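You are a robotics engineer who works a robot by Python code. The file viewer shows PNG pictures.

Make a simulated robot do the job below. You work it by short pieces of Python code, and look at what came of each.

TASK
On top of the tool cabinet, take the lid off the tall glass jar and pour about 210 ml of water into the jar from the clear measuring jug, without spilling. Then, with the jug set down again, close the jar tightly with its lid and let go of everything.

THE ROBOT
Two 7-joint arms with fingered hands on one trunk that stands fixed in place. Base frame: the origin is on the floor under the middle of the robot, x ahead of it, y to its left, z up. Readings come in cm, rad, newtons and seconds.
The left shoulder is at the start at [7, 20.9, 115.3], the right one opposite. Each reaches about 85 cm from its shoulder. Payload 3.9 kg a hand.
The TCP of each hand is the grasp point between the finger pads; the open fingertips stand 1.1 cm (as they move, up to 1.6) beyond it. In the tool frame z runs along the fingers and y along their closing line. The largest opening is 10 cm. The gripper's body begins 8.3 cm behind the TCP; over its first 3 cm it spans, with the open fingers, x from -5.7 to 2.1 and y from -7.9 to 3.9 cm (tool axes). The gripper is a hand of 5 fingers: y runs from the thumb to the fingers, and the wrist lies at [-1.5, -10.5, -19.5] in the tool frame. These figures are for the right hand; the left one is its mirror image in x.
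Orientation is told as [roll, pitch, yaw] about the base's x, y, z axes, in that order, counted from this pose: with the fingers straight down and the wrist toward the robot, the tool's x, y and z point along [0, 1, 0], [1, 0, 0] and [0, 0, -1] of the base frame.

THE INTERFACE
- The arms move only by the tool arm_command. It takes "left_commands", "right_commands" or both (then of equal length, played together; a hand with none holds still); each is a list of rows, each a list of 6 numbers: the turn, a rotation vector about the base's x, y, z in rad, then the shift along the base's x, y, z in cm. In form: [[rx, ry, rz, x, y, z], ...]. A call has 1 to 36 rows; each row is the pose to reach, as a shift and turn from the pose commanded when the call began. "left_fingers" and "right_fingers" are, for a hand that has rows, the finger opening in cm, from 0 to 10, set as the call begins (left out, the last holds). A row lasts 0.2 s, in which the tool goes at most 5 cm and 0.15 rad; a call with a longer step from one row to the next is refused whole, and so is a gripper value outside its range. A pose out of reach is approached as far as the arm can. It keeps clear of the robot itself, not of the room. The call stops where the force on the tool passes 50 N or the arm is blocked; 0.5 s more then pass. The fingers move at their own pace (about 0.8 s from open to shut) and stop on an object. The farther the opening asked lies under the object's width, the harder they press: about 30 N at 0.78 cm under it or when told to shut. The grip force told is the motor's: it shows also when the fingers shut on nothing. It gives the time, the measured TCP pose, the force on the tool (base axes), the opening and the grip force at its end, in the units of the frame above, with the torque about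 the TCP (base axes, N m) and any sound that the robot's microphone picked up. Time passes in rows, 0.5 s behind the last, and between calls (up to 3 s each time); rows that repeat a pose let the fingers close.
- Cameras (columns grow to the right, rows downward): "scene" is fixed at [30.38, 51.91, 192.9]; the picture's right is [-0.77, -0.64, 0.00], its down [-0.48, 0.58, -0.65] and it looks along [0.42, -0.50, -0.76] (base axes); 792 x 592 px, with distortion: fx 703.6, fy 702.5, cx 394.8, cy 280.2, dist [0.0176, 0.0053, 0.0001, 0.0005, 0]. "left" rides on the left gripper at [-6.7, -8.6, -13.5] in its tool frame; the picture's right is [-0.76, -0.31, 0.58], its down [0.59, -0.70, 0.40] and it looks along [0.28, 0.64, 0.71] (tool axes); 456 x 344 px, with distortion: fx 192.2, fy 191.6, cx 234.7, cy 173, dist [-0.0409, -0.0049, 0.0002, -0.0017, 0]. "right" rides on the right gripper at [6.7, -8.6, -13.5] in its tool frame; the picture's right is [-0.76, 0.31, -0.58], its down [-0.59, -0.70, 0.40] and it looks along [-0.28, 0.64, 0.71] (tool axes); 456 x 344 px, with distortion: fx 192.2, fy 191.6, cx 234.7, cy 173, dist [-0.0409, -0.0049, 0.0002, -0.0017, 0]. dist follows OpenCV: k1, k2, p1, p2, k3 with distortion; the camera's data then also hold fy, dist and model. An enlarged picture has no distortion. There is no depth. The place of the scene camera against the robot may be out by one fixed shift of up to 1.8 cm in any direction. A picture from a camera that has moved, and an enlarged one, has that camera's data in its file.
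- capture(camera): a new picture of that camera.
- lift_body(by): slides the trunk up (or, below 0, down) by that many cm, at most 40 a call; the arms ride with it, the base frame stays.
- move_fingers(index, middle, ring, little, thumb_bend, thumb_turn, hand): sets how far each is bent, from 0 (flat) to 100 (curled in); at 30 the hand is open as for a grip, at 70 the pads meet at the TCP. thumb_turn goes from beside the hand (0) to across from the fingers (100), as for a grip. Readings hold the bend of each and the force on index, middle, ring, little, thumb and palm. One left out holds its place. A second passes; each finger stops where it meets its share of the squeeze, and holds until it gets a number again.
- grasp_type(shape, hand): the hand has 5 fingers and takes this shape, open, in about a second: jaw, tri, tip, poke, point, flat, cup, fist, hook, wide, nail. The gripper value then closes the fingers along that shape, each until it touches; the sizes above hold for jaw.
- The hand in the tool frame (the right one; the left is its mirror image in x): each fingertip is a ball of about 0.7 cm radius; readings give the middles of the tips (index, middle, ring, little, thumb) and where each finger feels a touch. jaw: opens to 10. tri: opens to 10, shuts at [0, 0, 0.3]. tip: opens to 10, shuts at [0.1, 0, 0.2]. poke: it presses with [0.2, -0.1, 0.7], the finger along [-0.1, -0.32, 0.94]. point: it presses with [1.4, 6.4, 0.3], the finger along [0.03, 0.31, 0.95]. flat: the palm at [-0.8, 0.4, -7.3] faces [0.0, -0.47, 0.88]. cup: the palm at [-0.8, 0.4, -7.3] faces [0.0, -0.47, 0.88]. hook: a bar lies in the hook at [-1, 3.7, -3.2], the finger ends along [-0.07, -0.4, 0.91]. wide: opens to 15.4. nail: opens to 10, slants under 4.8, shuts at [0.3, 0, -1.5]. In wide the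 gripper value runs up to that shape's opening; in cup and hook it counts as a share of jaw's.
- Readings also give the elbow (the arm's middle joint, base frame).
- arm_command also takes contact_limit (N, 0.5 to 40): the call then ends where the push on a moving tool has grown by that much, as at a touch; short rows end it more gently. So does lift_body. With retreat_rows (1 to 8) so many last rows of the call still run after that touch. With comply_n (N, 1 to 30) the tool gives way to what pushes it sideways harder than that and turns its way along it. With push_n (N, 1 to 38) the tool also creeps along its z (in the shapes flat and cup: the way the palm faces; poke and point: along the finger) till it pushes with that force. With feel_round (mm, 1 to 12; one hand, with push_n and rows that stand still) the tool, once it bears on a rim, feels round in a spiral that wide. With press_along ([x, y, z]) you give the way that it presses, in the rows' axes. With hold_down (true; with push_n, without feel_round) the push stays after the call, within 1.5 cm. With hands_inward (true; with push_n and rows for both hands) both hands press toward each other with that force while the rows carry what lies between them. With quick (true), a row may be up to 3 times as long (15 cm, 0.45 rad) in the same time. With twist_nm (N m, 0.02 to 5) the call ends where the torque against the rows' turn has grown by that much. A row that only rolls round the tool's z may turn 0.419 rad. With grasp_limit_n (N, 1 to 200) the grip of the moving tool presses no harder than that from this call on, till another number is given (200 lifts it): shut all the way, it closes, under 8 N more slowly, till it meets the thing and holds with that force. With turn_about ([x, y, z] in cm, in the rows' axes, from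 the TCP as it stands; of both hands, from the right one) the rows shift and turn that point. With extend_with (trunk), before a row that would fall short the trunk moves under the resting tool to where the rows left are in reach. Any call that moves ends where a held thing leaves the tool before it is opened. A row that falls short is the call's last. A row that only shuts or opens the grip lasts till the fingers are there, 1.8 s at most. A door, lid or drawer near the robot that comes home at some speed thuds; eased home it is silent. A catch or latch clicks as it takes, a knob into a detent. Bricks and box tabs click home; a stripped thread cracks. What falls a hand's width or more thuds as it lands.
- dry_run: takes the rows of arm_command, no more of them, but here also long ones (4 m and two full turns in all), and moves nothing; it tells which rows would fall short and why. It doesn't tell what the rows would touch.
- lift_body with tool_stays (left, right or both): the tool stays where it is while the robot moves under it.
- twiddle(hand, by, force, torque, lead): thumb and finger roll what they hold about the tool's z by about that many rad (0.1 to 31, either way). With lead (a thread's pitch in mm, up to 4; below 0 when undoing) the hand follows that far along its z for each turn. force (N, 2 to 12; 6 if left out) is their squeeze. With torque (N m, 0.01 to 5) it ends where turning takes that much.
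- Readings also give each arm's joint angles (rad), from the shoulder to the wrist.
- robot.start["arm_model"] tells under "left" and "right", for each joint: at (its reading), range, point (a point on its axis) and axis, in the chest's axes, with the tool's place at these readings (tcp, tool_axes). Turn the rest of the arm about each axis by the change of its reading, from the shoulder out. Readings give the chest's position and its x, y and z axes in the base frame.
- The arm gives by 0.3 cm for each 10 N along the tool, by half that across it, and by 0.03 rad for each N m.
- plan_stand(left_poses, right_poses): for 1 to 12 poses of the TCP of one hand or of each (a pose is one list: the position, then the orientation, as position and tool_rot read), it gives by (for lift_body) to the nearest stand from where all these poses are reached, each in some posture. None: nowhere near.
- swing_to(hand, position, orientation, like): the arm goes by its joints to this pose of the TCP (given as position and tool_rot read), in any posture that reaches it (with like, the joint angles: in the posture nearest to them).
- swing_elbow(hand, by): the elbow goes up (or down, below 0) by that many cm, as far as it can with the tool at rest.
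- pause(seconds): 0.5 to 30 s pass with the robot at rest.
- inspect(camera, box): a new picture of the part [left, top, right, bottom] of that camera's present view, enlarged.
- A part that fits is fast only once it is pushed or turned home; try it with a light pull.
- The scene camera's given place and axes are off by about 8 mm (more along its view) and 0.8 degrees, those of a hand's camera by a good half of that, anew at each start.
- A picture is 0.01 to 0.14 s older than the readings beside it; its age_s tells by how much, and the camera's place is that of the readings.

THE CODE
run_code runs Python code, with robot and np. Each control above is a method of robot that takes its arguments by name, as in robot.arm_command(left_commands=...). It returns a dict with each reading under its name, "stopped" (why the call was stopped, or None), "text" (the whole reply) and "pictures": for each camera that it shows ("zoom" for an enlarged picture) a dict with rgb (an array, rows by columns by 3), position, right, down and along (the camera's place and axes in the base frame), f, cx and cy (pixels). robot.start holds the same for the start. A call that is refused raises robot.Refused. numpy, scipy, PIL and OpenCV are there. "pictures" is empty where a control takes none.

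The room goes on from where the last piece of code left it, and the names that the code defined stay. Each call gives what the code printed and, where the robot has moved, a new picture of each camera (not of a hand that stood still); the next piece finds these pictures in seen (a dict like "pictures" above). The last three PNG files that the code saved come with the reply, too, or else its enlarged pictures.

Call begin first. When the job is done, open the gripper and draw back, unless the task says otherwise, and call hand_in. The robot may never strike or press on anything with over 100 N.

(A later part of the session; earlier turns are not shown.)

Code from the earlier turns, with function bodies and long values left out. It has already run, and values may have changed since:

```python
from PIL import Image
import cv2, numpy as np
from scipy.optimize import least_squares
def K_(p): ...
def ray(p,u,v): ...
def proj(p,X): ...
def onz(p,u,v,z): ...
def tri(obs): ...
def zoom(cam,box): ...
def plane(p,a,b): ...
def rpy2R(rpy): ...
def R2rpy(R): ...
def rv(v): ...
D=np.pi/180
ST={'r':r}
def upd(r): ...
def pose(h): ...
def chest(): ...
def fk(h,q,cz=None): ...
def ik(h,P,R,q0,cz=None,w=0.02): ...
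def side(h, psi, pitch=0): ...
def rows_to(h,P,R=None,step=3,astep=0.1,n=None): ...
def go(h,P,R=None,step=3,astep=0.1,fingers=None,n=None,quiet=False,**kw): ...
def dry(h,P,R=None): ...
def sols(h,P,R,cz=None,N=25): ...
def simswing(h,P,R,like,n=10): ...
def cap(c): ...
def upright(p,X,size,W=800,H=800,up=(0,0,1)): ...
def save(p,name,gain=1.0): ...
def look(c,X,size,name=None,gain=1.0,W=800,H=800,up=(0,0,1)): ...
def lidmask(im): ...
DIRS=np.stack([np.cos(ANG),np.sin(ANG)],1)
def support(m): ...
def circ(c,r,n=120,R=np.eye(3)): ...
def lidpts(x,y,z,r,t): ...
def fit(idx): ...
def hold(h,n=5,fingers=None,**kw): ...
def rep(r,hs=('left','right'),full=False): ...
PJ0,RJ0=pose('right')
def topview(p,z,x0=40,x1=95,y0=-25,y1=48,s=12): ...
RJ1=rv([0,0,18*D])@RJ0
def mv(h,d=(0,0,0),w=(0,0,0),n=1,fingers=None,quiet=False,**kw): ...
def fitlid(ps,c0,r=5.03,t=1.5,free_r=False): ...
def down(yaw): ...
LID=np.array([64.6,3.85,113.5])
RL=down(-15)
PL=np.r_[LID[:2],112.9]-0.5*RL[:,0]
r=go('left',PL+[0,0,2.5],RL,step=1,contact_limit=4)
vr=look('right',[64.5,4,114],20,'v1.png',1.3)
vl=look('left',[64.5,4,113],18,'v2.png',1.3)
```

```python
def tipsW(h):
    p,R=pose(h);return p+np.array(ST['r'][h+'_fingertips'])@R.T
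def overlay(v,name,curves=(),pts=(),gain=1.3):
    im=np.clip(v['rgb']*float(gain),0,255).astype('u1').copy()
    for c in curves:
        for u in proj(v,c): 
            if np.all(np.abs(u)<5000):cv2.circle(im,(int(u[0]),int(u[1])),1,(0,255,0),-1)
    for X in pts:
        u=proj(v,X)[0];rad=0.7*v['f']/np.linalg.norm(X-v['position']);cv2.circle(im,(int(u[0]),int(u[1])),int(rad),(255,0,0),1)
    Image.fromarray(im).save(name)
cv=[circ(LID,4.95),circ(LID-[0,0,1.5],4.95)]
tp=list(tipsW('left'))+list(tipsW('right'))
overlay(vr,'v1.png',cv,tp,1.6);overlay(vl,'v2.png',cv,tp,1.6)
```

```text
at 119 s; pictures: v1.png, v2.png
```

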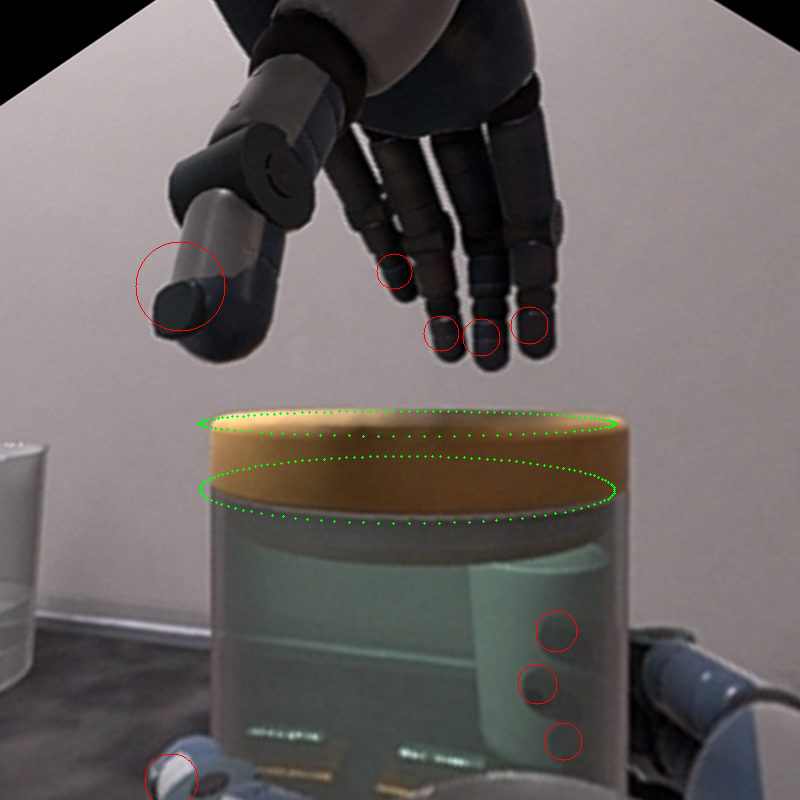

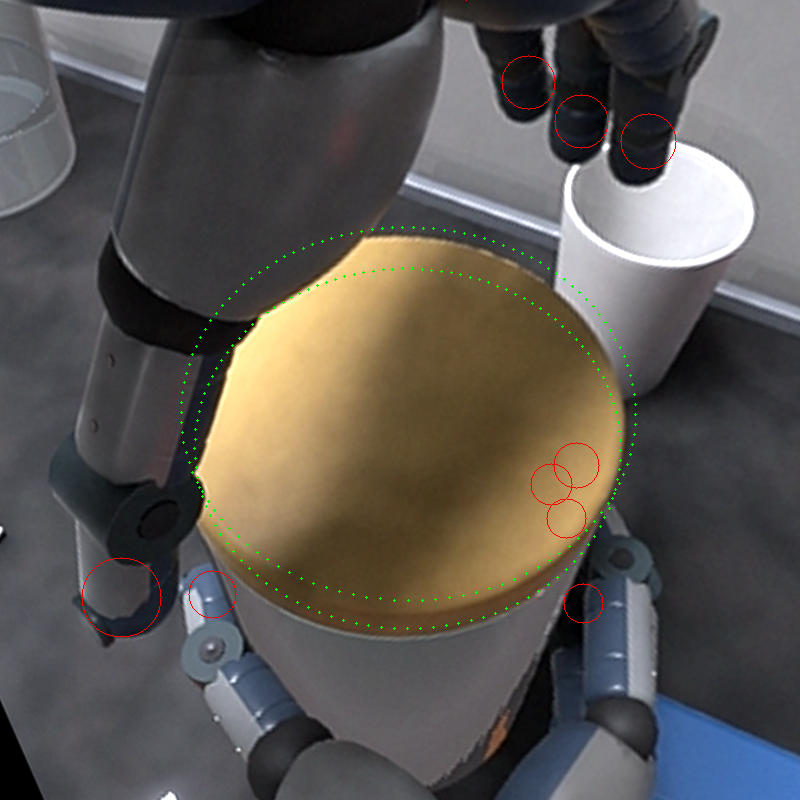

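```python
r=mv('left',[0,0,0.8],n=2,quiet=True);r=hold('left',4,6)
r=mv('left',[0,0,-2.6],n=26,contact_limit=2.5);r=upd(robot.pause(seconds=1));rep(r,('left',),True);print(tipsW('left'))
TOUCH0=(pose('left'),tipsW('left'))
r=mv('left',[0,0,1.5],n=3)
```

```text
STOPPED stopped in row 14 (left hand): the force on the tool changed by as much as was asked; the commanded pose now lies on the row's line, as far along as the tool got
left P [64.49, 3.35, 115.29] rot [0.0, -0.001, -0.263] F [-0.1, 0.3, 0.4] T [-0.02, 0.01, -0.03] w 6.26 gf 0.0 mean None
  >> stopped in row 14 (left hand): the force on the tool changed by as much as was asked; the commanded pose now lies on the row's line, as far along as the tool got
left P [64.45, 3.37, 115.17] rot [0.0, -0.001, -0.263] F [1.5, -0.3, 1.3] T [0.04, 0.06, -0.02] w 6.18 gf 0.1 mean [0.48, -0.02, 1.37]
   q [2.206, 0.419, 1.199, 1.312, 1.426, 1.293, -2.883] elb [29.51, 30.22, 130.68] bend [45.0, 46.0, 46.0, 46.0, 46.0, 100.0] ff [0.0, 0.2, 0.0, 0.0, 1.8, 0.1] 
   tips [[-0.65, 3.68, 0.4], [1.14, 3.72, 0.38], [2.69, 3.82, 0.07], [4.32, 3.93, -1.4], [0.01, -3.75, 0.27]] ['left_touch: [-, -, -, -, [-0.37, -4.08, 1.31]]']
[[ 67.83   1.79 114.77]
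 [ 68.34   3.5  114.79]
 [ 68.84   4.97 115.1 ]
 [ 69.37   6.52 116.57]
 [ 60.83   4.35 114.9 ]]
left P [64.48, 3.5, 116.6] rot [-0.002, -0.003, -0.263] F [-0.6, 0.4, 0.1] T [0.04, 0.01, -0.01] w 6.19 gf 0.1 mean None
at 128 s; pictures: scene, left
```

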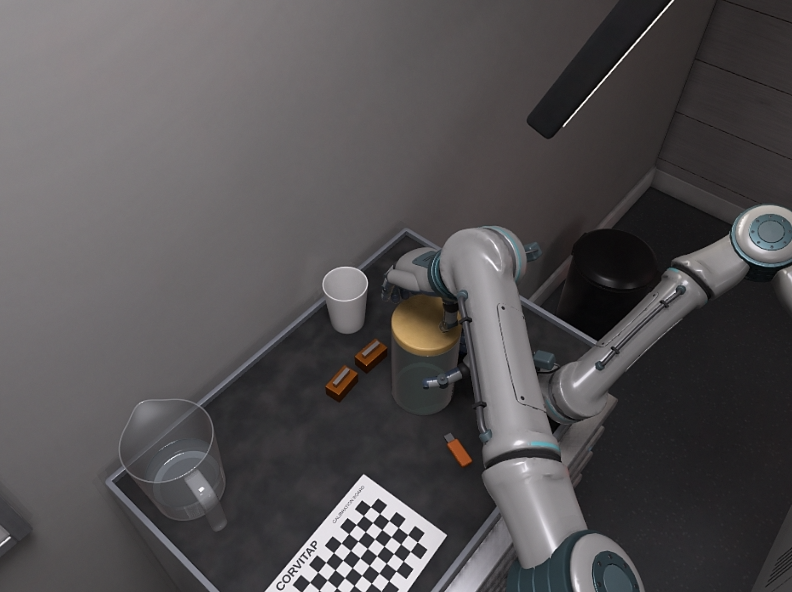

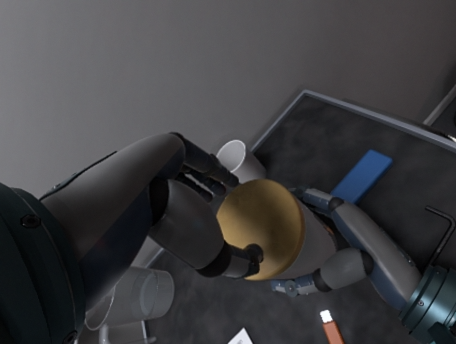

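```python
r=hold('left',5,12.5)
PL=np.array([64.5,3.45,113.3])
r=go('left',PL,RL,step=0.4,contact_limit=3)
r=hold('left',8,0,grasp_limit_n=6);rep(r,('left','right'),True)
vr=look('right',[64.5,4,113.5],16,'v1.png',1.6);vl=look('left',[64.5,4,113],16,'v2.png',1.6)
```

```text
left P [64.59, 3.38, 113.36] rot [0.0, -0.003, -0.263] F [0.0, 0.4, -0.2] T [-0.01, -0.03, -0.02] w 12.52 gf 0.0 mean None
left P [64.57, 3.43, 113.35] rot [0.0, -0.003, -0.263] F [-2.1, 1.1, 0.9] T [0.07, 0.02, -0.01] w 9.44 gf 6.1 mean [-1.01, 0.24, 0.41]
   q [2.183, 0.433, 1.19, 1.351, 1.405, 1.255, -2.84] elb [30.18, 30.78, 130.06] bend [32.0, 35.0, 37.0, 37.0, 32.0, 98.0] ff [1.7, 2.4, 0.1, 0.1, 6.2, 0.0] 
   tips [[-0.57, 5.43, 0.08], [1.09, 5.13, 0.38], [2.71, 4.71, 0.14], [4.32, 4.78, -1.86], [-0.05, -5.77, 0.33]] ['left_touch: [[-0.5, 4.64, -0.59], [1.11, 4.54, 0.43], -, -, [0.07, -5.2, 0.31]]']
right P [64.36, 4.01, 106.4] rot [1.473, 0.004, -0.724] F [2.2, -0.9, -0.3] T [0.04, -0.02, 0.07] w 10.22 gf 24.7 mean [0.63, -0.06, -0.83]
   q [1.864, 0.492, 1.023, 1.904, -0.38, 1.328, 0.044] elb [32.56, -32.19, 121.35] bend [31.0, 32.0, 31.0, 31.0, 30.0, 98.0] ff [5.8, 12.0, 3.6, 0.0, 19.2, 0.1] 
   tips [[0.56, 5.7, -0.21], [-1.04, 5.39, 0.4], [-2.8, 5.68, 0.09], [-4.34, 5.39, -2.27], [0.06, -5.31, 0.5]] ['right_touch: [[0.7, 5.03, -1.03], [-1.09, 4.81, 0.04], [-2.82, 5.05, -0.74], -, [0.03, -4.94, 0.42]]']
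at 135 s; pictures: scene, left, v1.png, v2.png
```

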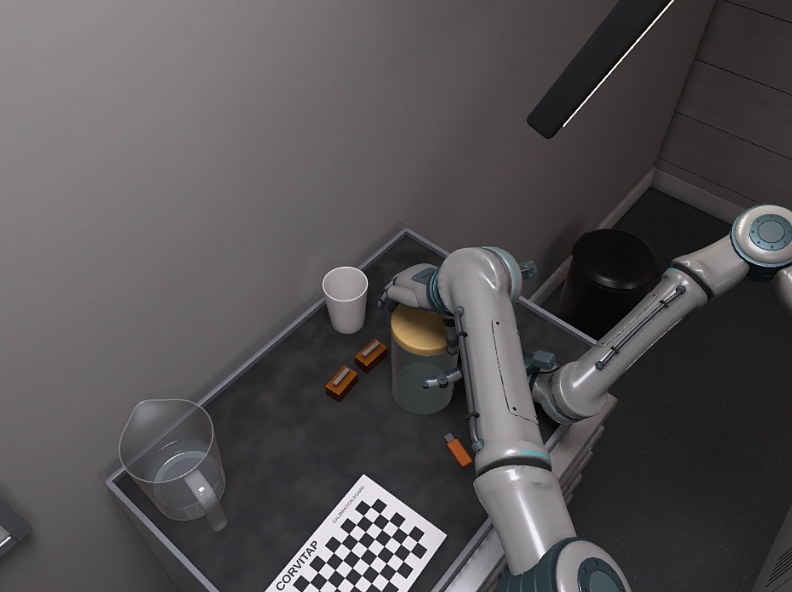

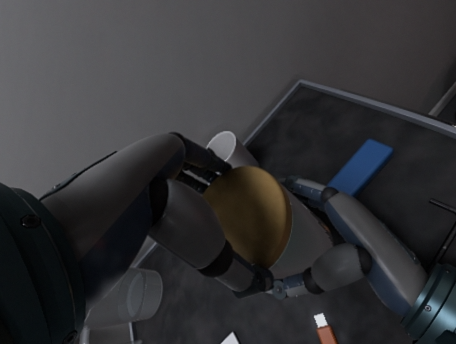

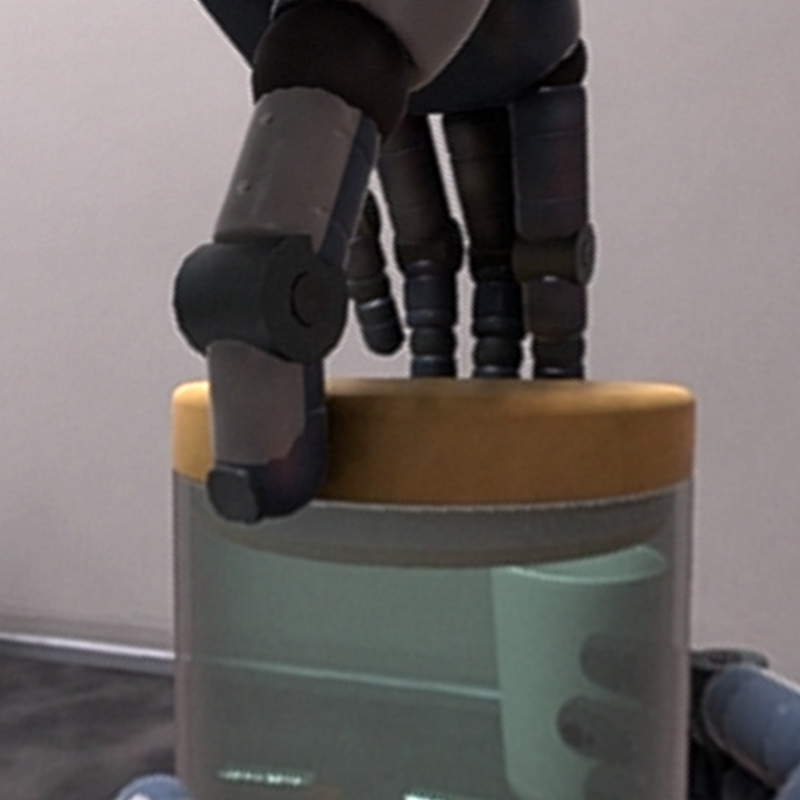

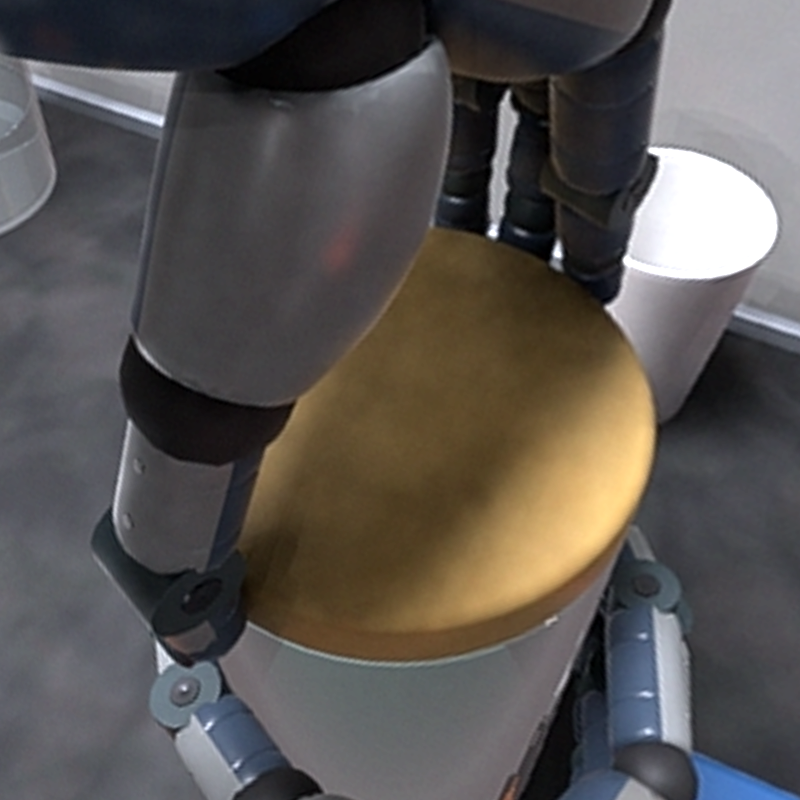

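```python
r=hold('left',4,11)
r=mv('left',-0.3*RL[:,1]+0.1*RL[:,0],n=2)
r=hold('left',8,0,grasp_limit_n=7);rep(r,('left',),True)
r=hold('left',5,0,grasp_limit_n=16);rep(r,('left',),True)
r=hold('left',5,0,grasp_limit_n=28);rep(r,('left',),True)
r=hold('right',5,0,grasp_limit_n=30);rep(r,('left','right'),True)
```

```text
left P [64.35, 3.61, 113.35] rot [-0.002, -0.003, -0.261] F [1.4, 0.4, -0.1] T [-0.04, -0.02, 0.01] w 11.14 gf 0.1 mean None
left P [64.32, 3.65, 113.4] rot [-0.002, -0.003, -0.263] F [-0.6, 0.3, 0.9] T [-0.03, 0.0, -0.02] w 9.8 gf 6.6 mean [0.64, -0.45, 0.38]
   q [2.189, 0.445, 1.189, 1.367, 1.403, 1.255, -2.834] elb [29.94, 30.84, 130.12] bend [30.0, 34.0, 36.0, 37.0, 27.0, 98.0] ff [3.9, 2.6, 0.0, 0.0, 5.1, 0.1] 
   tips [[-0.76, 5.44, -0.06], [1.02, 5.32, 0.39], [2.72, 5.09, 0.04], [4.25, 4.97, -1.91], [-0.01, -5.54, 0.29]] ['left_touch: [[-0.47, 4.78, -0.56], [1.08, 4.67, 0.44], -, -, [0.1, -5.06, 0.11]]']
left P [64.23, 3.51, 113.33] rot [0.0, -0.003, -0.263] F [0.5, -0.7, 0.8] T [0.01, 0.03, -0.06] w 9.93 gf 15.5 mean [0.29, -0.56, 1.25]
   q [2.189, 0.445, 1.189, 1.368, 1.403, 1.255, -2.836] elb [29.94, 30.84, 130.12] bend [31.0, 33.0, 36.0, 36.0, 28.0, 98.0] ff [8.0, 4.8, 0.0, 0.1, 12.7, 0.0] 
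   tips [[-0.59, 5.46, 0.04], [1.02, 5.32, 0.39], [2.72, 5.09, 0.04], [4.26, 4.82, -1.8], [-0.02, -5.48, 0.38]] ['left_touch: [[-0.46, 4.78, -0.61], [1.14, 4.73, 0.43], -, -, [0.01, -5.0, 0.35]]']
left P [64.22, 3.53, 113.34] rot [-0.002, -0.003, -0.263] F [0.5, -0.1, 1.7] T [-0.05, -0.01, -0.03] w 9.9 gf 27.6 mean [-0.1, -0.51, 1.58]
   q [2.189, 0.445, 1.189, 1.368, 1.403, 1.255, -2.834] elb [29.94, 30.84, 130.12] bend [31.0, 34.0, 36.0, 36.0, 31.0, 98.0] ff [14.5, 8.5, 0.1, 0.0, 23.3, 0.0] 
   tips [[-0.71, 5.47, 0.03], [1.08, 5.18, 0.44], [2.72, 5.09, 0.04], [4.26, 4.82, -1.8], [0.06, -5.44, 0.43]] ['left_touch: [[-0.61, 4.92, -0.62], [1.01, 4.75, 0.37], -, -, [0.05, -5.02, 0.47]]']
left P [64.23, 3.52, 113.34] rot [-0.002, -0.003, -0.263] F [-0.2, -1.3, 1.9] T [-0.01, 0.02, -0.03] w 9.9 gf 28.0 mean [-0.03, -0.35, 1.49]
   q [2.189, 0.445, 1.189, 1.367, 1.403, 1.255, -2.836] elb [29.94, 30.84, 130.12] bend [31.0, 34.0, 36.0, 36.0, 31.0, 98.0] ff [15.0, 8.6, 0.1, 0.0, 22.9, 0.1] 
   tips [[-0.71, 5.47, 0.03], [1.09, 5.27, 0.31], [2.72, 5.09, 0.04], [4.26, 4.82, -1.8], [0.06, -5.44, 0.43]] ['left_touch: [[-0.55, 4.85, -0.59], [0.99, 4.82, 0.44], -, -, [0.13, -4.97, 0.42]]']
right P [64.31, 4.05, 106.39] rot [1.469, 0.0, -0.722] F [-1.5, 0.9, -0.3] T [-0.15, -0.06, 0.03] w 10.32 gf 30.0 mean [0.21, 0.32, -0.93]
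   q [1.866, 0.492, 1.023, 1.906, -0.38, 1.326, 0.04] elb [32.83, -32.28, 121.24] bend [32.0, 32.0, 29.0, 31.0, 30.0, 98.0] ff [8.3, 14.2, 5.3, 0.1, 27.3, 0.0] 
   tips [[0.57, 5.61, -0.19], [-1.23, 5.37, 0.36], [-2.8, 5.87, -0.07], [-4.34, 5.39, -2.27], [-0.04, -5.34, 0.4]] ['right_touch: [[0.57, 4.98, -1.08], [-1.09, 4.99, -0.02], [-2.81, 4.59, -2.08], -, [-0.06, -4.76, 0.42]]']
at 142 s; pictures: scene, left
```

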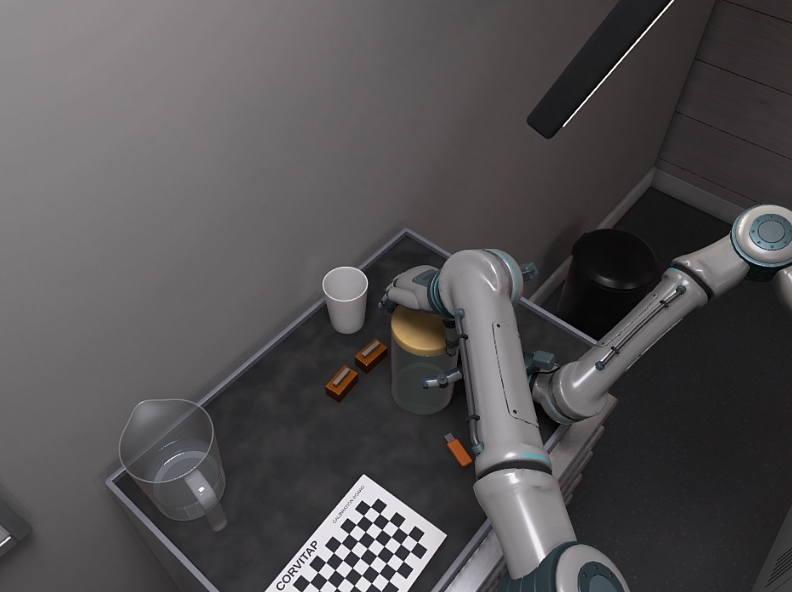

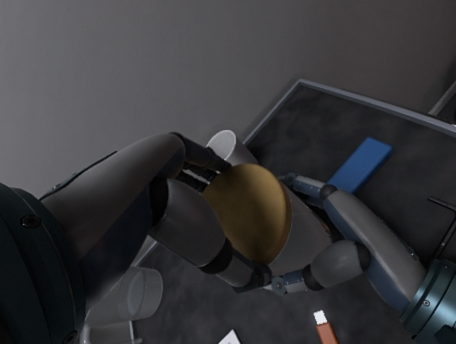

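```python
PL0,RL0=pose('left');PR0,RR0=pose('right')
for i in range(6):
    r=upd(robot.arm_command(left_commands=[[0,0,0,0,0,0.1],[0,0,0,0,0,0.2],[0,0,0,0,0,0.2],[0,0,0,0,0,0.2]]))
    print(i,r['left_position'],r['left_mean force'],r['left_ft_torque'],r['left_grip_width'],r['left_finger forces'],'| R',r['right_position'],r['right_ft_force'],[l for l in r['text'].split('\n') if 'touch' in l or 'sound' in l][:1],r['stopped'])
    if r['left_mean force'][2]<-22 or r['stopped']:break
vr=look('right',[64.5,4,113.5],16,'v1.png',1.6)
```

```text
0 [64.25, 3.5, 113.38] [0.5, -0.72, -1.67] [-0.01, 0.01, -0.11] 9.9 [14.0, 8.8, 0.0, 0.1, 22.6, 0.0] | R [64.34, 4.03, 106.4] [-1.1, 0.5, -1.0] ['left_touch: [[-0.58, 4.89, -0.52], [0.99, 4.77, 0.42], -, -, [0.09, -4.89, 0.43]]'] None
1 [64.33, 3.48, 113.81] [0.15, 0.46, -0.31] [0.0, 0.02, 0.0] 9.67 [14.4, 8.7, 0.0, 0.1, 22.7, 0.0] | R [64.36, 4.03, 106.4] [1.4, 0.6, 0.2] ['left_touch: [[-0.5, 4.94, -0.56], [1.06, 4.83, 0.32], -, -, [0.04, -4.9, 0.39]]'] None
2 [64.25, 3.54, 113.82] [-0.27, -0.14, -0.41] [0.0, -0.01, -0.02] 9.75 [14.7, 8.6, 0.0, 0.1, 23.1, 0.0] | R [64.35, 4.06, 106.39] [-0.6, 1.2, 0.2] ['left_touch: [[-0.5, 4.79, -0.61], [1.12, 4.75, 0.37], -, -, [0.08, -4.91, 0.36]]'] None
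3 [64.36, 3.62, 114.3] [0.14, 0.3, -0.69] [0.0, 0.01, -0.02] 9.75 [14.8, 9.0, 0.0, 0.1, 23.8, 0.0] | R [64.35, 4.06, 106.39] [0.8, -0.1, 0.4] ['left_touch: [[-0.49, 4.9, -0.57], [1.2, 4.8, 0.44], -, -, [0.16, -4.92, 0.33]]'] None
4 [64.3, 3.55, 114.28] [-0.34, 0.0, -0.44] [0.0, 0.06, -0.03] 9.75 [14.7, 9.1, 0.0, 0.0, 23.7, 0.0] | R [64.35, 4.05, 106.4] [-0.1, 0.7, -0.1] ['left_touch: [[-0.56, 4.9, -0.62], [1.08, 4.8, 0.37], -, -, [0.09, -4.88, 0.35]]'] None
5 [64.34, 3.63, 114.53] [0.03, -0.37, -0.73] [-0.03, -0.01, 0.0] 9.75 [14.8, 9.1, 0.0, 0.0, 23.7, 0.1] | R [64.35, 4.05, 106.4] [-0.1, 0.8, 0.0] ['left_touch: [[-0.47, 4.92, -0.61], [1.04, 4.74, 0.4], -, -, [0.11, -4.92, 0.43]]'] None
at 148 s; pictures: scene, left, v1.png
```

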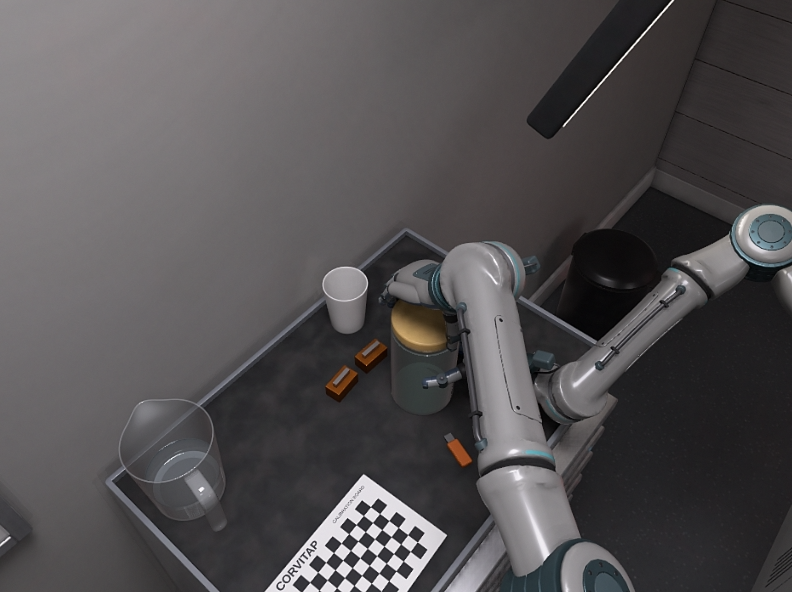

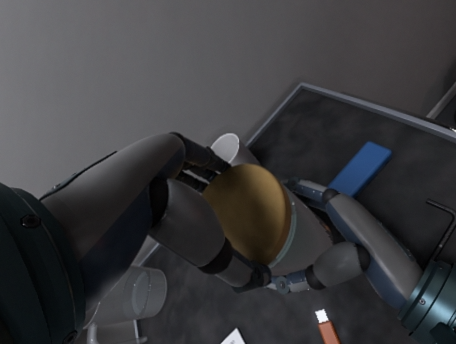

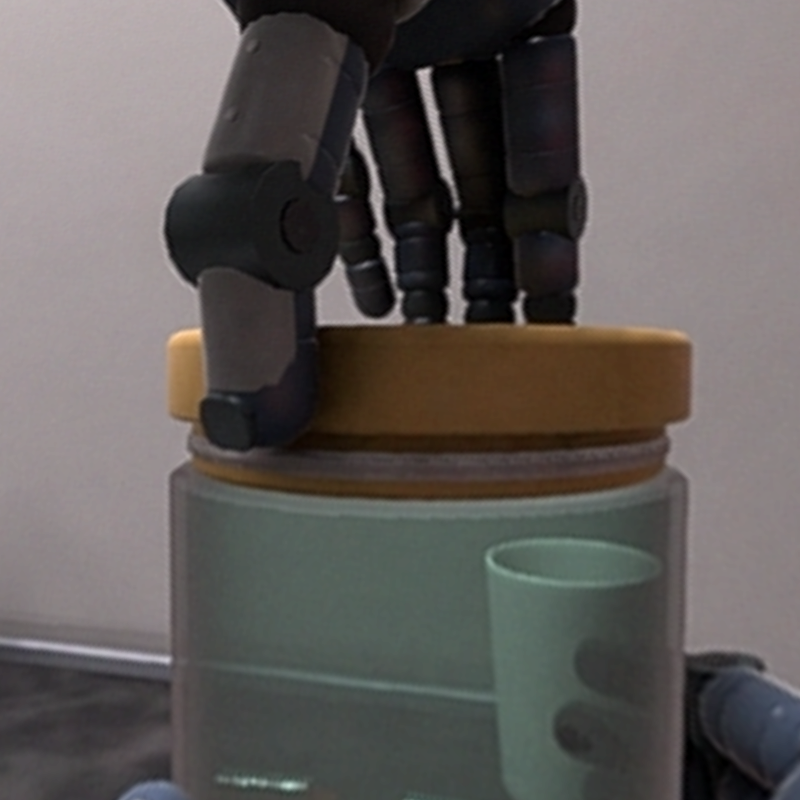

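```python
LIDREF=cap('left')
r=mv('left',[0,0,4],n=6)
r=upd(robot.pause(seconds=4));rep(r,('left',))
r=go('left',[68.5,23,118],RL0,step=1.5)
r=go('left',[68.5,23,102],RL0,step=1.5,contact_limit=4)
r=mv('left',[0,0,-3.6],n=36,contact_limit=2.5)
r=upd(robot.pause(seconds=1));rep(r,('left',),True)
vl=look('left',pose('left')[0],22,'v2.png',1.6)
```

```text
left P [64.08, 3.43, 118.56] rot [-0.002, -0.003, -0.263] F [-0.8, 0.3, -0.1] T [0.02, 0.01, -0.03] w 9.79 gf 28.0 mean None
left P [64.11, 3.45, 118.54] rot [0.0, -0.003, -0.263] F [-0.5, -0.7, -0.6] T [-0.02, 0.0, 0.01] w 9.74 gf 27.1 mean [0.0, 0.0, -0.52]
left P [64.88, 6.92, 118.37] rot [-0.002, -0.003, -0.263] F [0.3, -0.2, -1.0] T [-0.01, -0.09, 0.0] w 9.74 gf 28.2 mean None
  >> left hand out of reach, approached as far as the arm can: row 3 (row 3: joint 7 at its end (1 is at the shoulder); short by 0.9 cm and 0.0 rad)
STOPPED stopped in row 6 (left hand): the force on the tool changed by as much as was asked; the commanded pose now lies on the row's line, as far along as the tool got
left P [66.05, 11.37, 113.94] rot [-0.004, -0.002, -0.26] F [0.1, 1.1, 3.1] T [-0.05, 0.01, 0.04] w 9.74 gf 27.7 mean None
  >> stopped in row 6 (left hand): the force on the tool changed by as much as was asked; the commanded pose now lies on the row's line, as far along as the tool got
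STOPPED stopped in row 5 (left hand): the force on the tool changed by as much as was asked; the commanded pose now lies on the row's line, as far along as the tool got
left P [66.0, 11.42, 114.07] rot [-0.004, -0.002, -0.262] F [0.6, 2.7, 2.0] T [-0.08, 0.01, -0.03] w 9.73 gf 28.5 mean None
  >> stopped in row 5 (left hand): the force on the tool changed by as much as was asked; the commanded pose now lies on the row's line, as far along as the tool got
left P [66.01, 11.4, 114.07] rot [-0.002, -0.002, -0.262] F [-1.1, 1.1, 3.4] T [-0.09, 0.05, -0.01] w 9.73 gf 27.3 mean [-0.42, 1.34, 2.7]
   q [2.234, 0.565, 1.098, 1.34, 1.515, 1.213, -3.012] elb [27.95, 34.35, 129.93] bend [31.0, 34.0, 36.0, 36.0, 31.0, 98.0] ff [14.1, 9.5, 0.0, 0.0, 23.7, 0.0] 
   tips [[-0.52, 5.62, 0.0], [1.08, 5.3, 0.38], [2.72, 5.09, 0.04], [4.26, 4.82, -1.8], [-0.04, -5.36, 0.36]] ['left_touch: [[-0.51, 4.86, -0.6], [1.02, 4.78, 0.35], -, -, [0.11, -4.89, 0.46]]']
at 161 s; pictures: scene, left, v2.png
```

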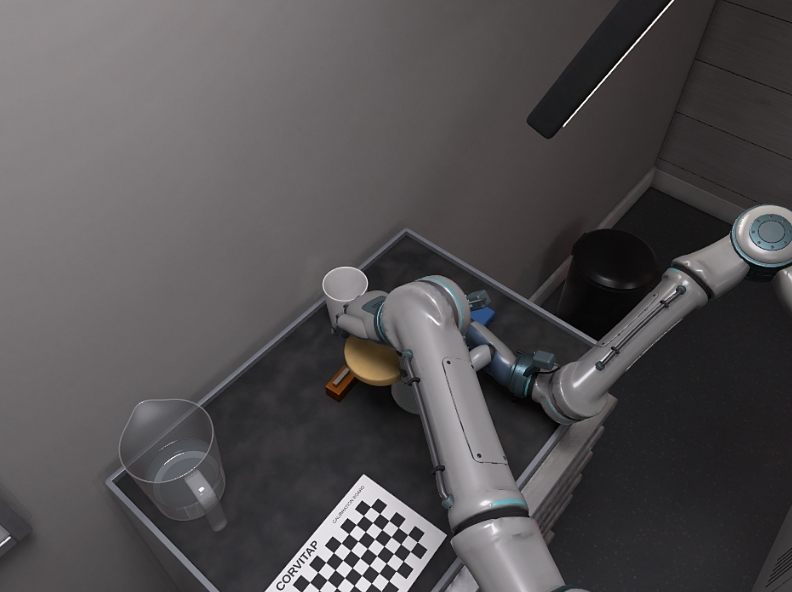

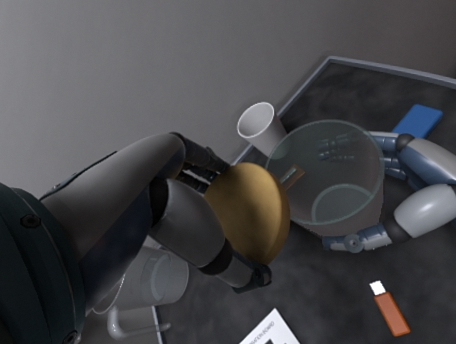

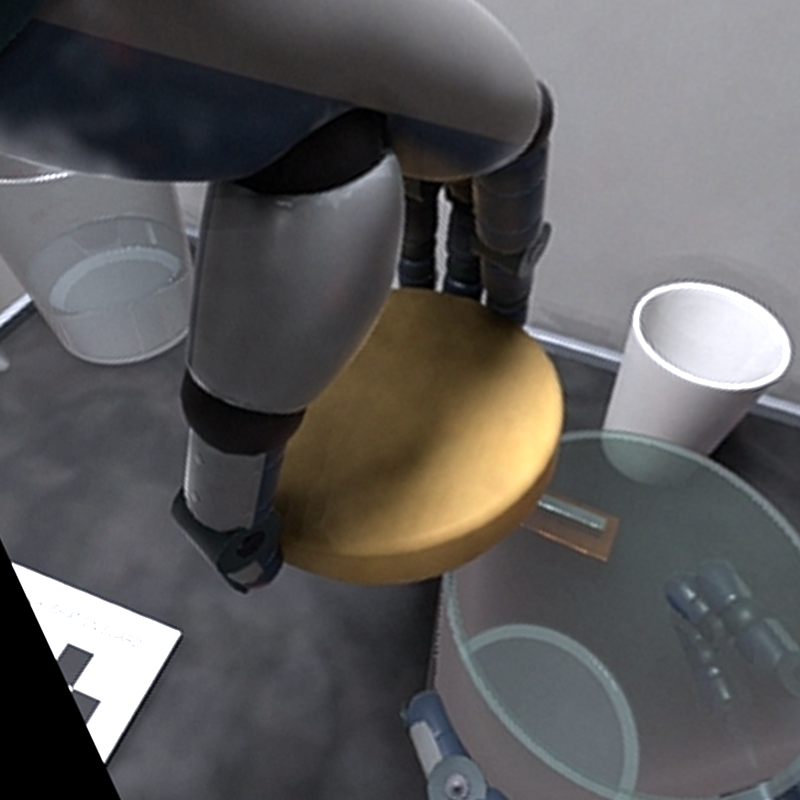

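```python
_go=go
def go(h,P,R=None,tol=0.6,allow=False,**kw):
    r=_go(h,P,R,**kw)
    if not allow and (r.get('stopped') or np.linalg.norm(np.array(r[h+'_position'])-P)>tol): raise RuntimeError('move fell short')
    return r
r=mv('left',[0,0,2.0],n=4);rep(r,('left','right'),True)
q=np.array(r['left_joint angles'])
for yaw in(-30,-15,0,15,30):
    for P in([66,11.4,116],[68.5,23,116],[68.5,23,99.5]):
        qq,e=ik('left',np.array(P),down(yaw),q,w=0.05);print(yaw,P,qq,round(e,2),fk('left',qq)[2][3])
p=cap('left');save(cv2.resize(np.hstack([LIDREF['rgb'][120:320,170:330],p['rgb'][120:320,170:330]]),None,fx=3,fy=3,interpolation=cv2.INTER_CUBIC),'v1.png',1.5)
vr=look('right',[65,8,114],22,'v2.png',1.6)
```

```text
left P [66.06, 11.48, 114.34] rot [-0.002, 0.0, -0.252] F [0.4, -0.1, 0.5] T [-0.01, 0.03, -0.01] w 9.73 gf 28.4 mean None
  >> left hand out of reach, approached as far as the arm can: row 2 (row 2: joint 7 at its end (1 is at the shoulder); short by 0.5 cm and 0.0 rad)
left P [66.06, 11.48, 114.34] rot [-0.002, 0.0, -0.252] F [0.4, -0.1, 0.5] T [-0.01, 0.03, -0.01] w 9.73 gf 28.4 mean None
   q [2.274, 0.545, 1.044, 1.333, 1.569, 1.192, -3.009] elb [28.04, 33.76, 130.93] bend [31.0, 33.0, 36.0, 36.0, 31.0, 98.0] ff [14.0, 9.6, 0.1, 0.1, 23.5, 0.1] 
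   tips [[-0.6, 5.46, 0.0], [1.08, 5.3, 0.38], [2.72, 5.09, 0.04], [4.26, 4.82, -1.8], [-0.04, -5.36, 0.36]] ['left_touch: [[-0.46, 4.93, -0.58], [1.11, 4.76, 0.33], -, -, [-0.06, -4.84, 0.41]]']
right P [64.34, 4.04, 106.39] rot [1.472, 0.003, -0.725] F [-1.3, 0.3, -1.1] T [-0.06, -0.06, -0.02] w 10.28 gf 30.0 mean None
   q [1.866, 0.492, 1.023, 1.906, -0.38, 1.33, 0.04] elb [32.87, -32.17, 121.45] bend [32.0, 32.0, 29.0, 31.0, 30.0, 99.0] ff [8.3, 13.4, 4.9, 0.0, 25.4, 0.1] 
   tips [[0.69, 5.63, -0.16], [-1.13, 5.42, 0.42], [-2.78, 5.8, 0.02], [-4.34, 5.39, -2.27], [-0.07, -5.3, 0.37]] ['right_touch: [[0.69, 5.01, -1.02], [-1.1, 4.95, -0.01], [-2.81, 4.6, -1.86], -, [-0.12, -4.81, 0.37]]']
  >> left hand out of reach, approached as far as the arm can: row 2 (row 2: joint 7 at its end (1 is at the shoulder); short by 0.5 cm and 0.0 rad)
-30 [66, 11.4, 116] [ 2.32  0.64  1.03  1.52  1.57  1.03 -3.  ] 5.6 [ 26.05  35.93 131.07]
-30 [68.5, 23, 116] [ 2.44  0.78  0.82  1.57  1.57  0.89 -3.  ] 9.9 [ 22.77  39.49 130.88]
-30 [68.5, 23, 99.5] [ 2.2   0.78  0.74  1.57  1.57  0.63 -3.  ] 6.03 [ 26.01  39.65 126.42]
-15 [66, 11.4, 116] [ 2.3   0.54  1.04  1.34  1.57  1.2  -3.  ] 0.73 [ 27.34  33.52 131.56]
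-15 [68.5, 23, 116] [ 2.39  0.72  0.88  1.42  1.57  1.06 -3.  ] 4.86 [ 24.2   38.15 130.92]
-15 [68.5, 23, 99.5] [ 2.12  0.76  0.85  1.42  1.57  0.81 -3.  ] 1.02 [ 27.21  39.02 125.3 ]
0 [66, 11.4, 116] [ 2.35  0.46  0.98  1.32  1.48  1.28 -2.75] 0.0 [ 27.36  31.5  132.94]
0 [68.5, 23, 116] [ 2.34  0.61  0.89  1.22  1.57  1.23 -3.  ] 0.21 [ 26.13  35.52 131.35]
0 [68.5, 23, 99.5] [ 2.1   0.73  0.89  1.43  1.34  0.94 -2.67] 0.0 [ 27.78  38.31 125.39]
15 [66, 11.4, 116] [ 2.38  0.37  0.91  1.29  1.42  1.39 -2.5 ] 0.0 [ 27.44  29.02 134.14]
15 [68.5, 23, 116] [ 2.35  0.55  0.87  1.21  1.43  1.34 -2.73] 0.0 [ 26.61  33.96 132.12]
15 [68.5, 23, 99.5] [ 2.13  0.65  0.84  1.43  1.2   1.07 -2.35] 0.0 [ 28.54  36.62 126.52]
30 [66, 11.4, 116] [ 2.39  0.25  0.85  1.21  1.39  1.53 -2.33] 0.0 [ 27.84  25.94 134.77]
30 [68.5, 23, 116] [ 2.37  0.45  0.8   1.17  1.37  1.45 -2.5 ] 0.0 [ 27.25  31.4  133.12]
30 [68.5, 23, 99.5] [ 2.15  0.55  0.79  1.39  1.15  1.22 -2.12] 0.0 [ 29.63  34.18 127.5 ]
at 161 s; pictures: scene, left, v1.png, v2.png
```

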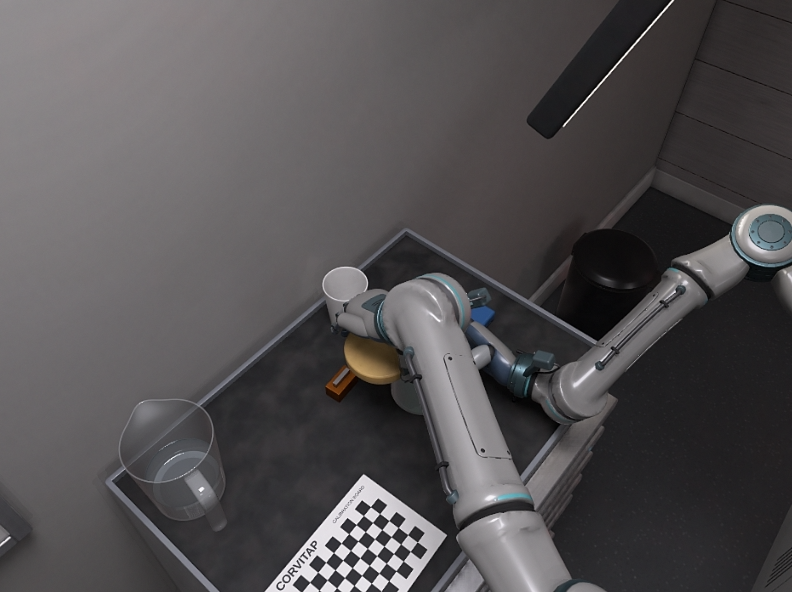

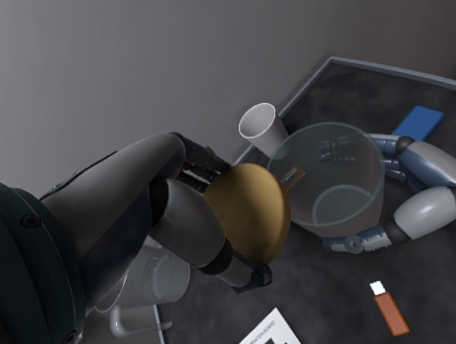

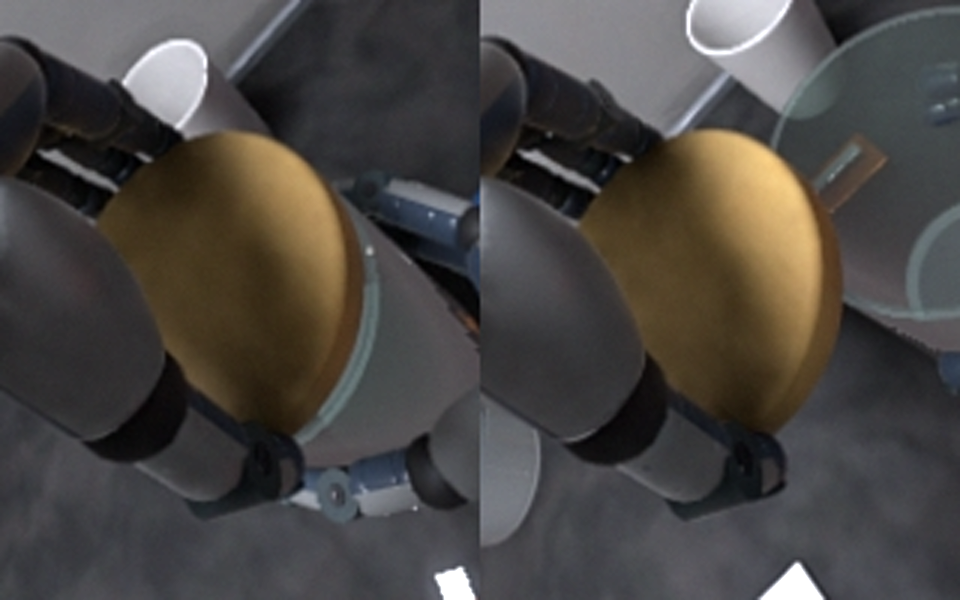

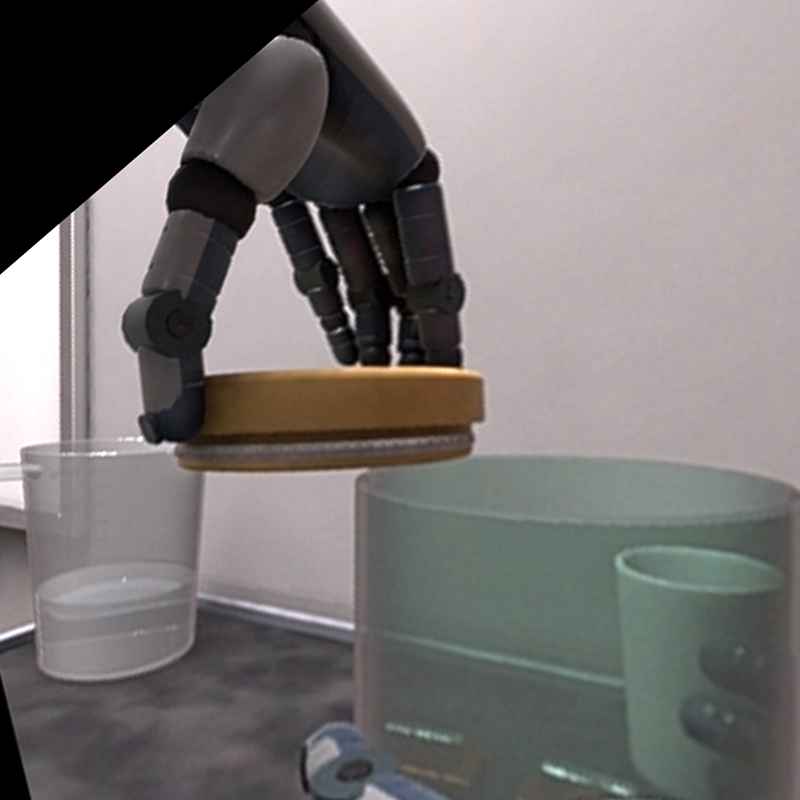

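```python
RLd=down(12)
r=go('left',[66,12,116.5],RLd,step=1,astep=0.06)
dry('left',[68.5,23,116],RLd)
r=go('left',[68.5,23,116],RLd,step=1.5)
r=go('left',[68.5,23,102],RLd,step=1.5,contact_limit=4)
r=mv('left',[0,0,-3.6],n=36,contact_limit=3.5)
r=upd(robot.pause(seconds=1));rep(r,('left',),True)
vl=look('left',pose('left')[0],22,'v2.png',1.6)
```

```text
left P [65.97, 11.94, 116.51] rot [0.004, -0.005, 0.204] F [-0.1, -1.1, -1.1] T [0.04, 0.0, -0.03] w 9.73 gf 27.8 mean None
every row is in reach
left fingertips at the last pose, as now bent (base frame): [[74.0, 23.6, 116.0], [73.4, 25.2, 115.6], [72.8, 26.7, 116.0], [72.3, 28.3, 117.8], [63.2, 21.9, 115.6]]
left P [68.57, 23.17, 115.95] rot [-0.001, 0.005, 0.213] F [0.1, 0.2, -0.1] T [0.02, 0.0, 0.01] w 9.78 gf 28.4 mean None
left P [68.39, 22.83, 102.13] rot [0.004, -0.002, 0.213] F [0.1, -0.2, -0.9] T [0.0, -0.01, -0.02] w 9.78 gf 27.9 mean None
left P [68.51, 22.91, 98.44] rot [0.004, -0.002, 0.213] F [-0.5, -0.4, -0.2] T [0.03, 0.0, 0.01] w 9.81 gf 28.4 mean None
left P [68.5, 22.9, 98.45] rot [0.004, -0.002, 0.212] F [1.0, -0.8, -0.8] T [0.02, 0.0, 0.0] w 9.74 gf 27.6 mean [0.11, -0.31, -0.5]
   q [2.157, 0.639, 0.773, 1.447, 1.264, 0.983, -2.358] elb [28.42, 36.37, 126.8] bend [32.0, 34.0, 36.0, 36.0, 31.0, 99.0] ff [12.9, 10.2, 0.0, 0.1, 23.0, 0.1] 
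   tips [[-0.75, 5.38, 0.0], [1.15, 5.37, 0.44], [2.72, 5.09, 0.04], [4.26, 4.82, -1.8], [0.21, -5.37, 0.48]] ['left_touch: [[-0.6, 4.89, -0.66], [1.01, 4.84, 0.44], -, -, [0.14, -4.85, 0.35]]']
at 180 s; pictures: scene, left, v2.png
```

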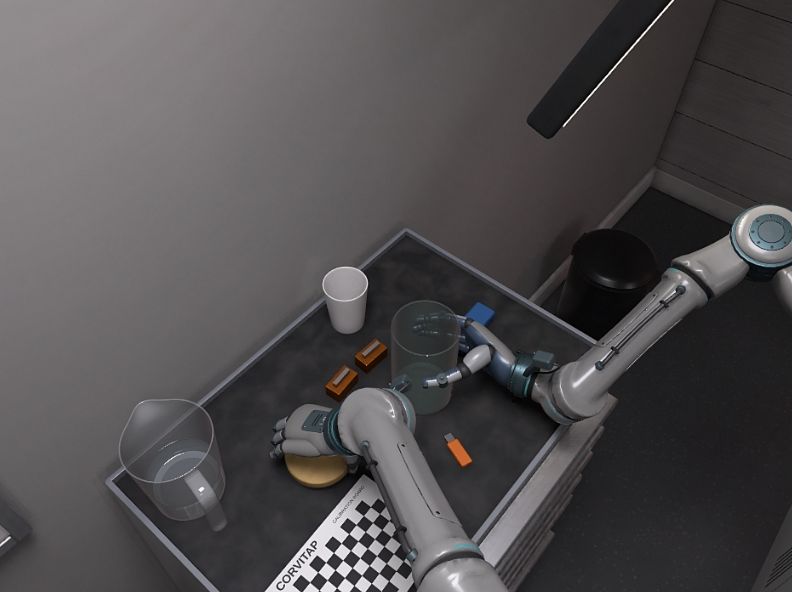

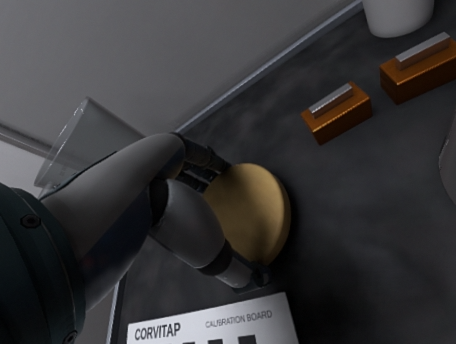

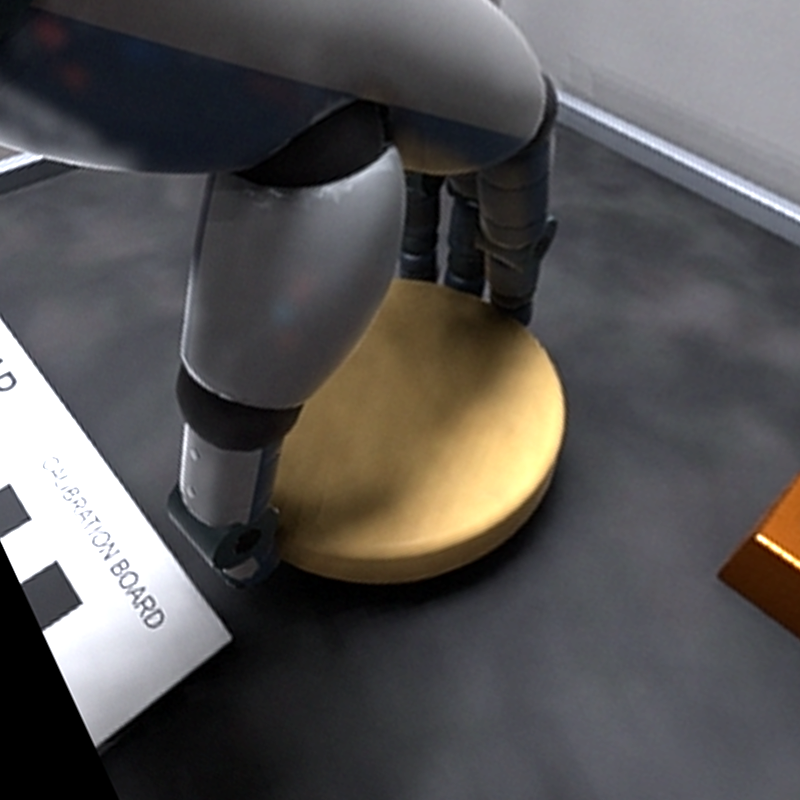

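```python
r=mv('left',[0,0,-1.8],n=24,contact_limit=4)
r=upd(robot.pause(seconds=1));rep(r,('left',),True)
vl=look('left',pose('left')[0],22,'v2.png',1.6)
```

```text
STOPPED stopped in row 11 (left hand): the force on the tool changed by as much as was asked; the commanded pose now lies on the row's line, as far along as the tool got
left P [68.43, 22.89, 97.89] rot [0.006, -0.004, 0.213] F [-0.4, 0.1, 1.5] T [0.07, -0.07, 0.03] w 9.69 gf 28.3 mean None
  >> stopped in row 11 (left hand): the force on the tool changed by as much as was asked; the commanded pose now lies on the row's line, as far along as the tool got
left P [68.42, 22.89, 97.89] rot [0.006, -0.004, 0.213] F [-0.8, 0.0, 2.0] T [0.07, -0.04, 0.0] w 9.69 gf 27.8 mean [-0.56, 0.24, 1.21]
   q [2.149, 0.637, 0.77, 1.45, 1.251, 0.974, -2.34] elb [28.67, 35.99, 126.82] bend [31.0, 34.0, 36.0, 36.0, 31.0, 98.0] ff [13.3, 10.1, 0.0, 0.0, 23.1, 0.0] 
   tips [[-0.6, 5.44, 0.05], [1.09, 5.2, 0.4], [2.72, 5.09, 0.04], [4.26, 4.82, -1.8], [-0.03, -5.39, 0.45]] ['left_touch: [[-0.56, 4.96, -0.54], [1.15, 4.91, 0.34], -, -, [0.0, -4.93, 0.41]]']
at 184 s; pictures: scene, left, v2.png
```

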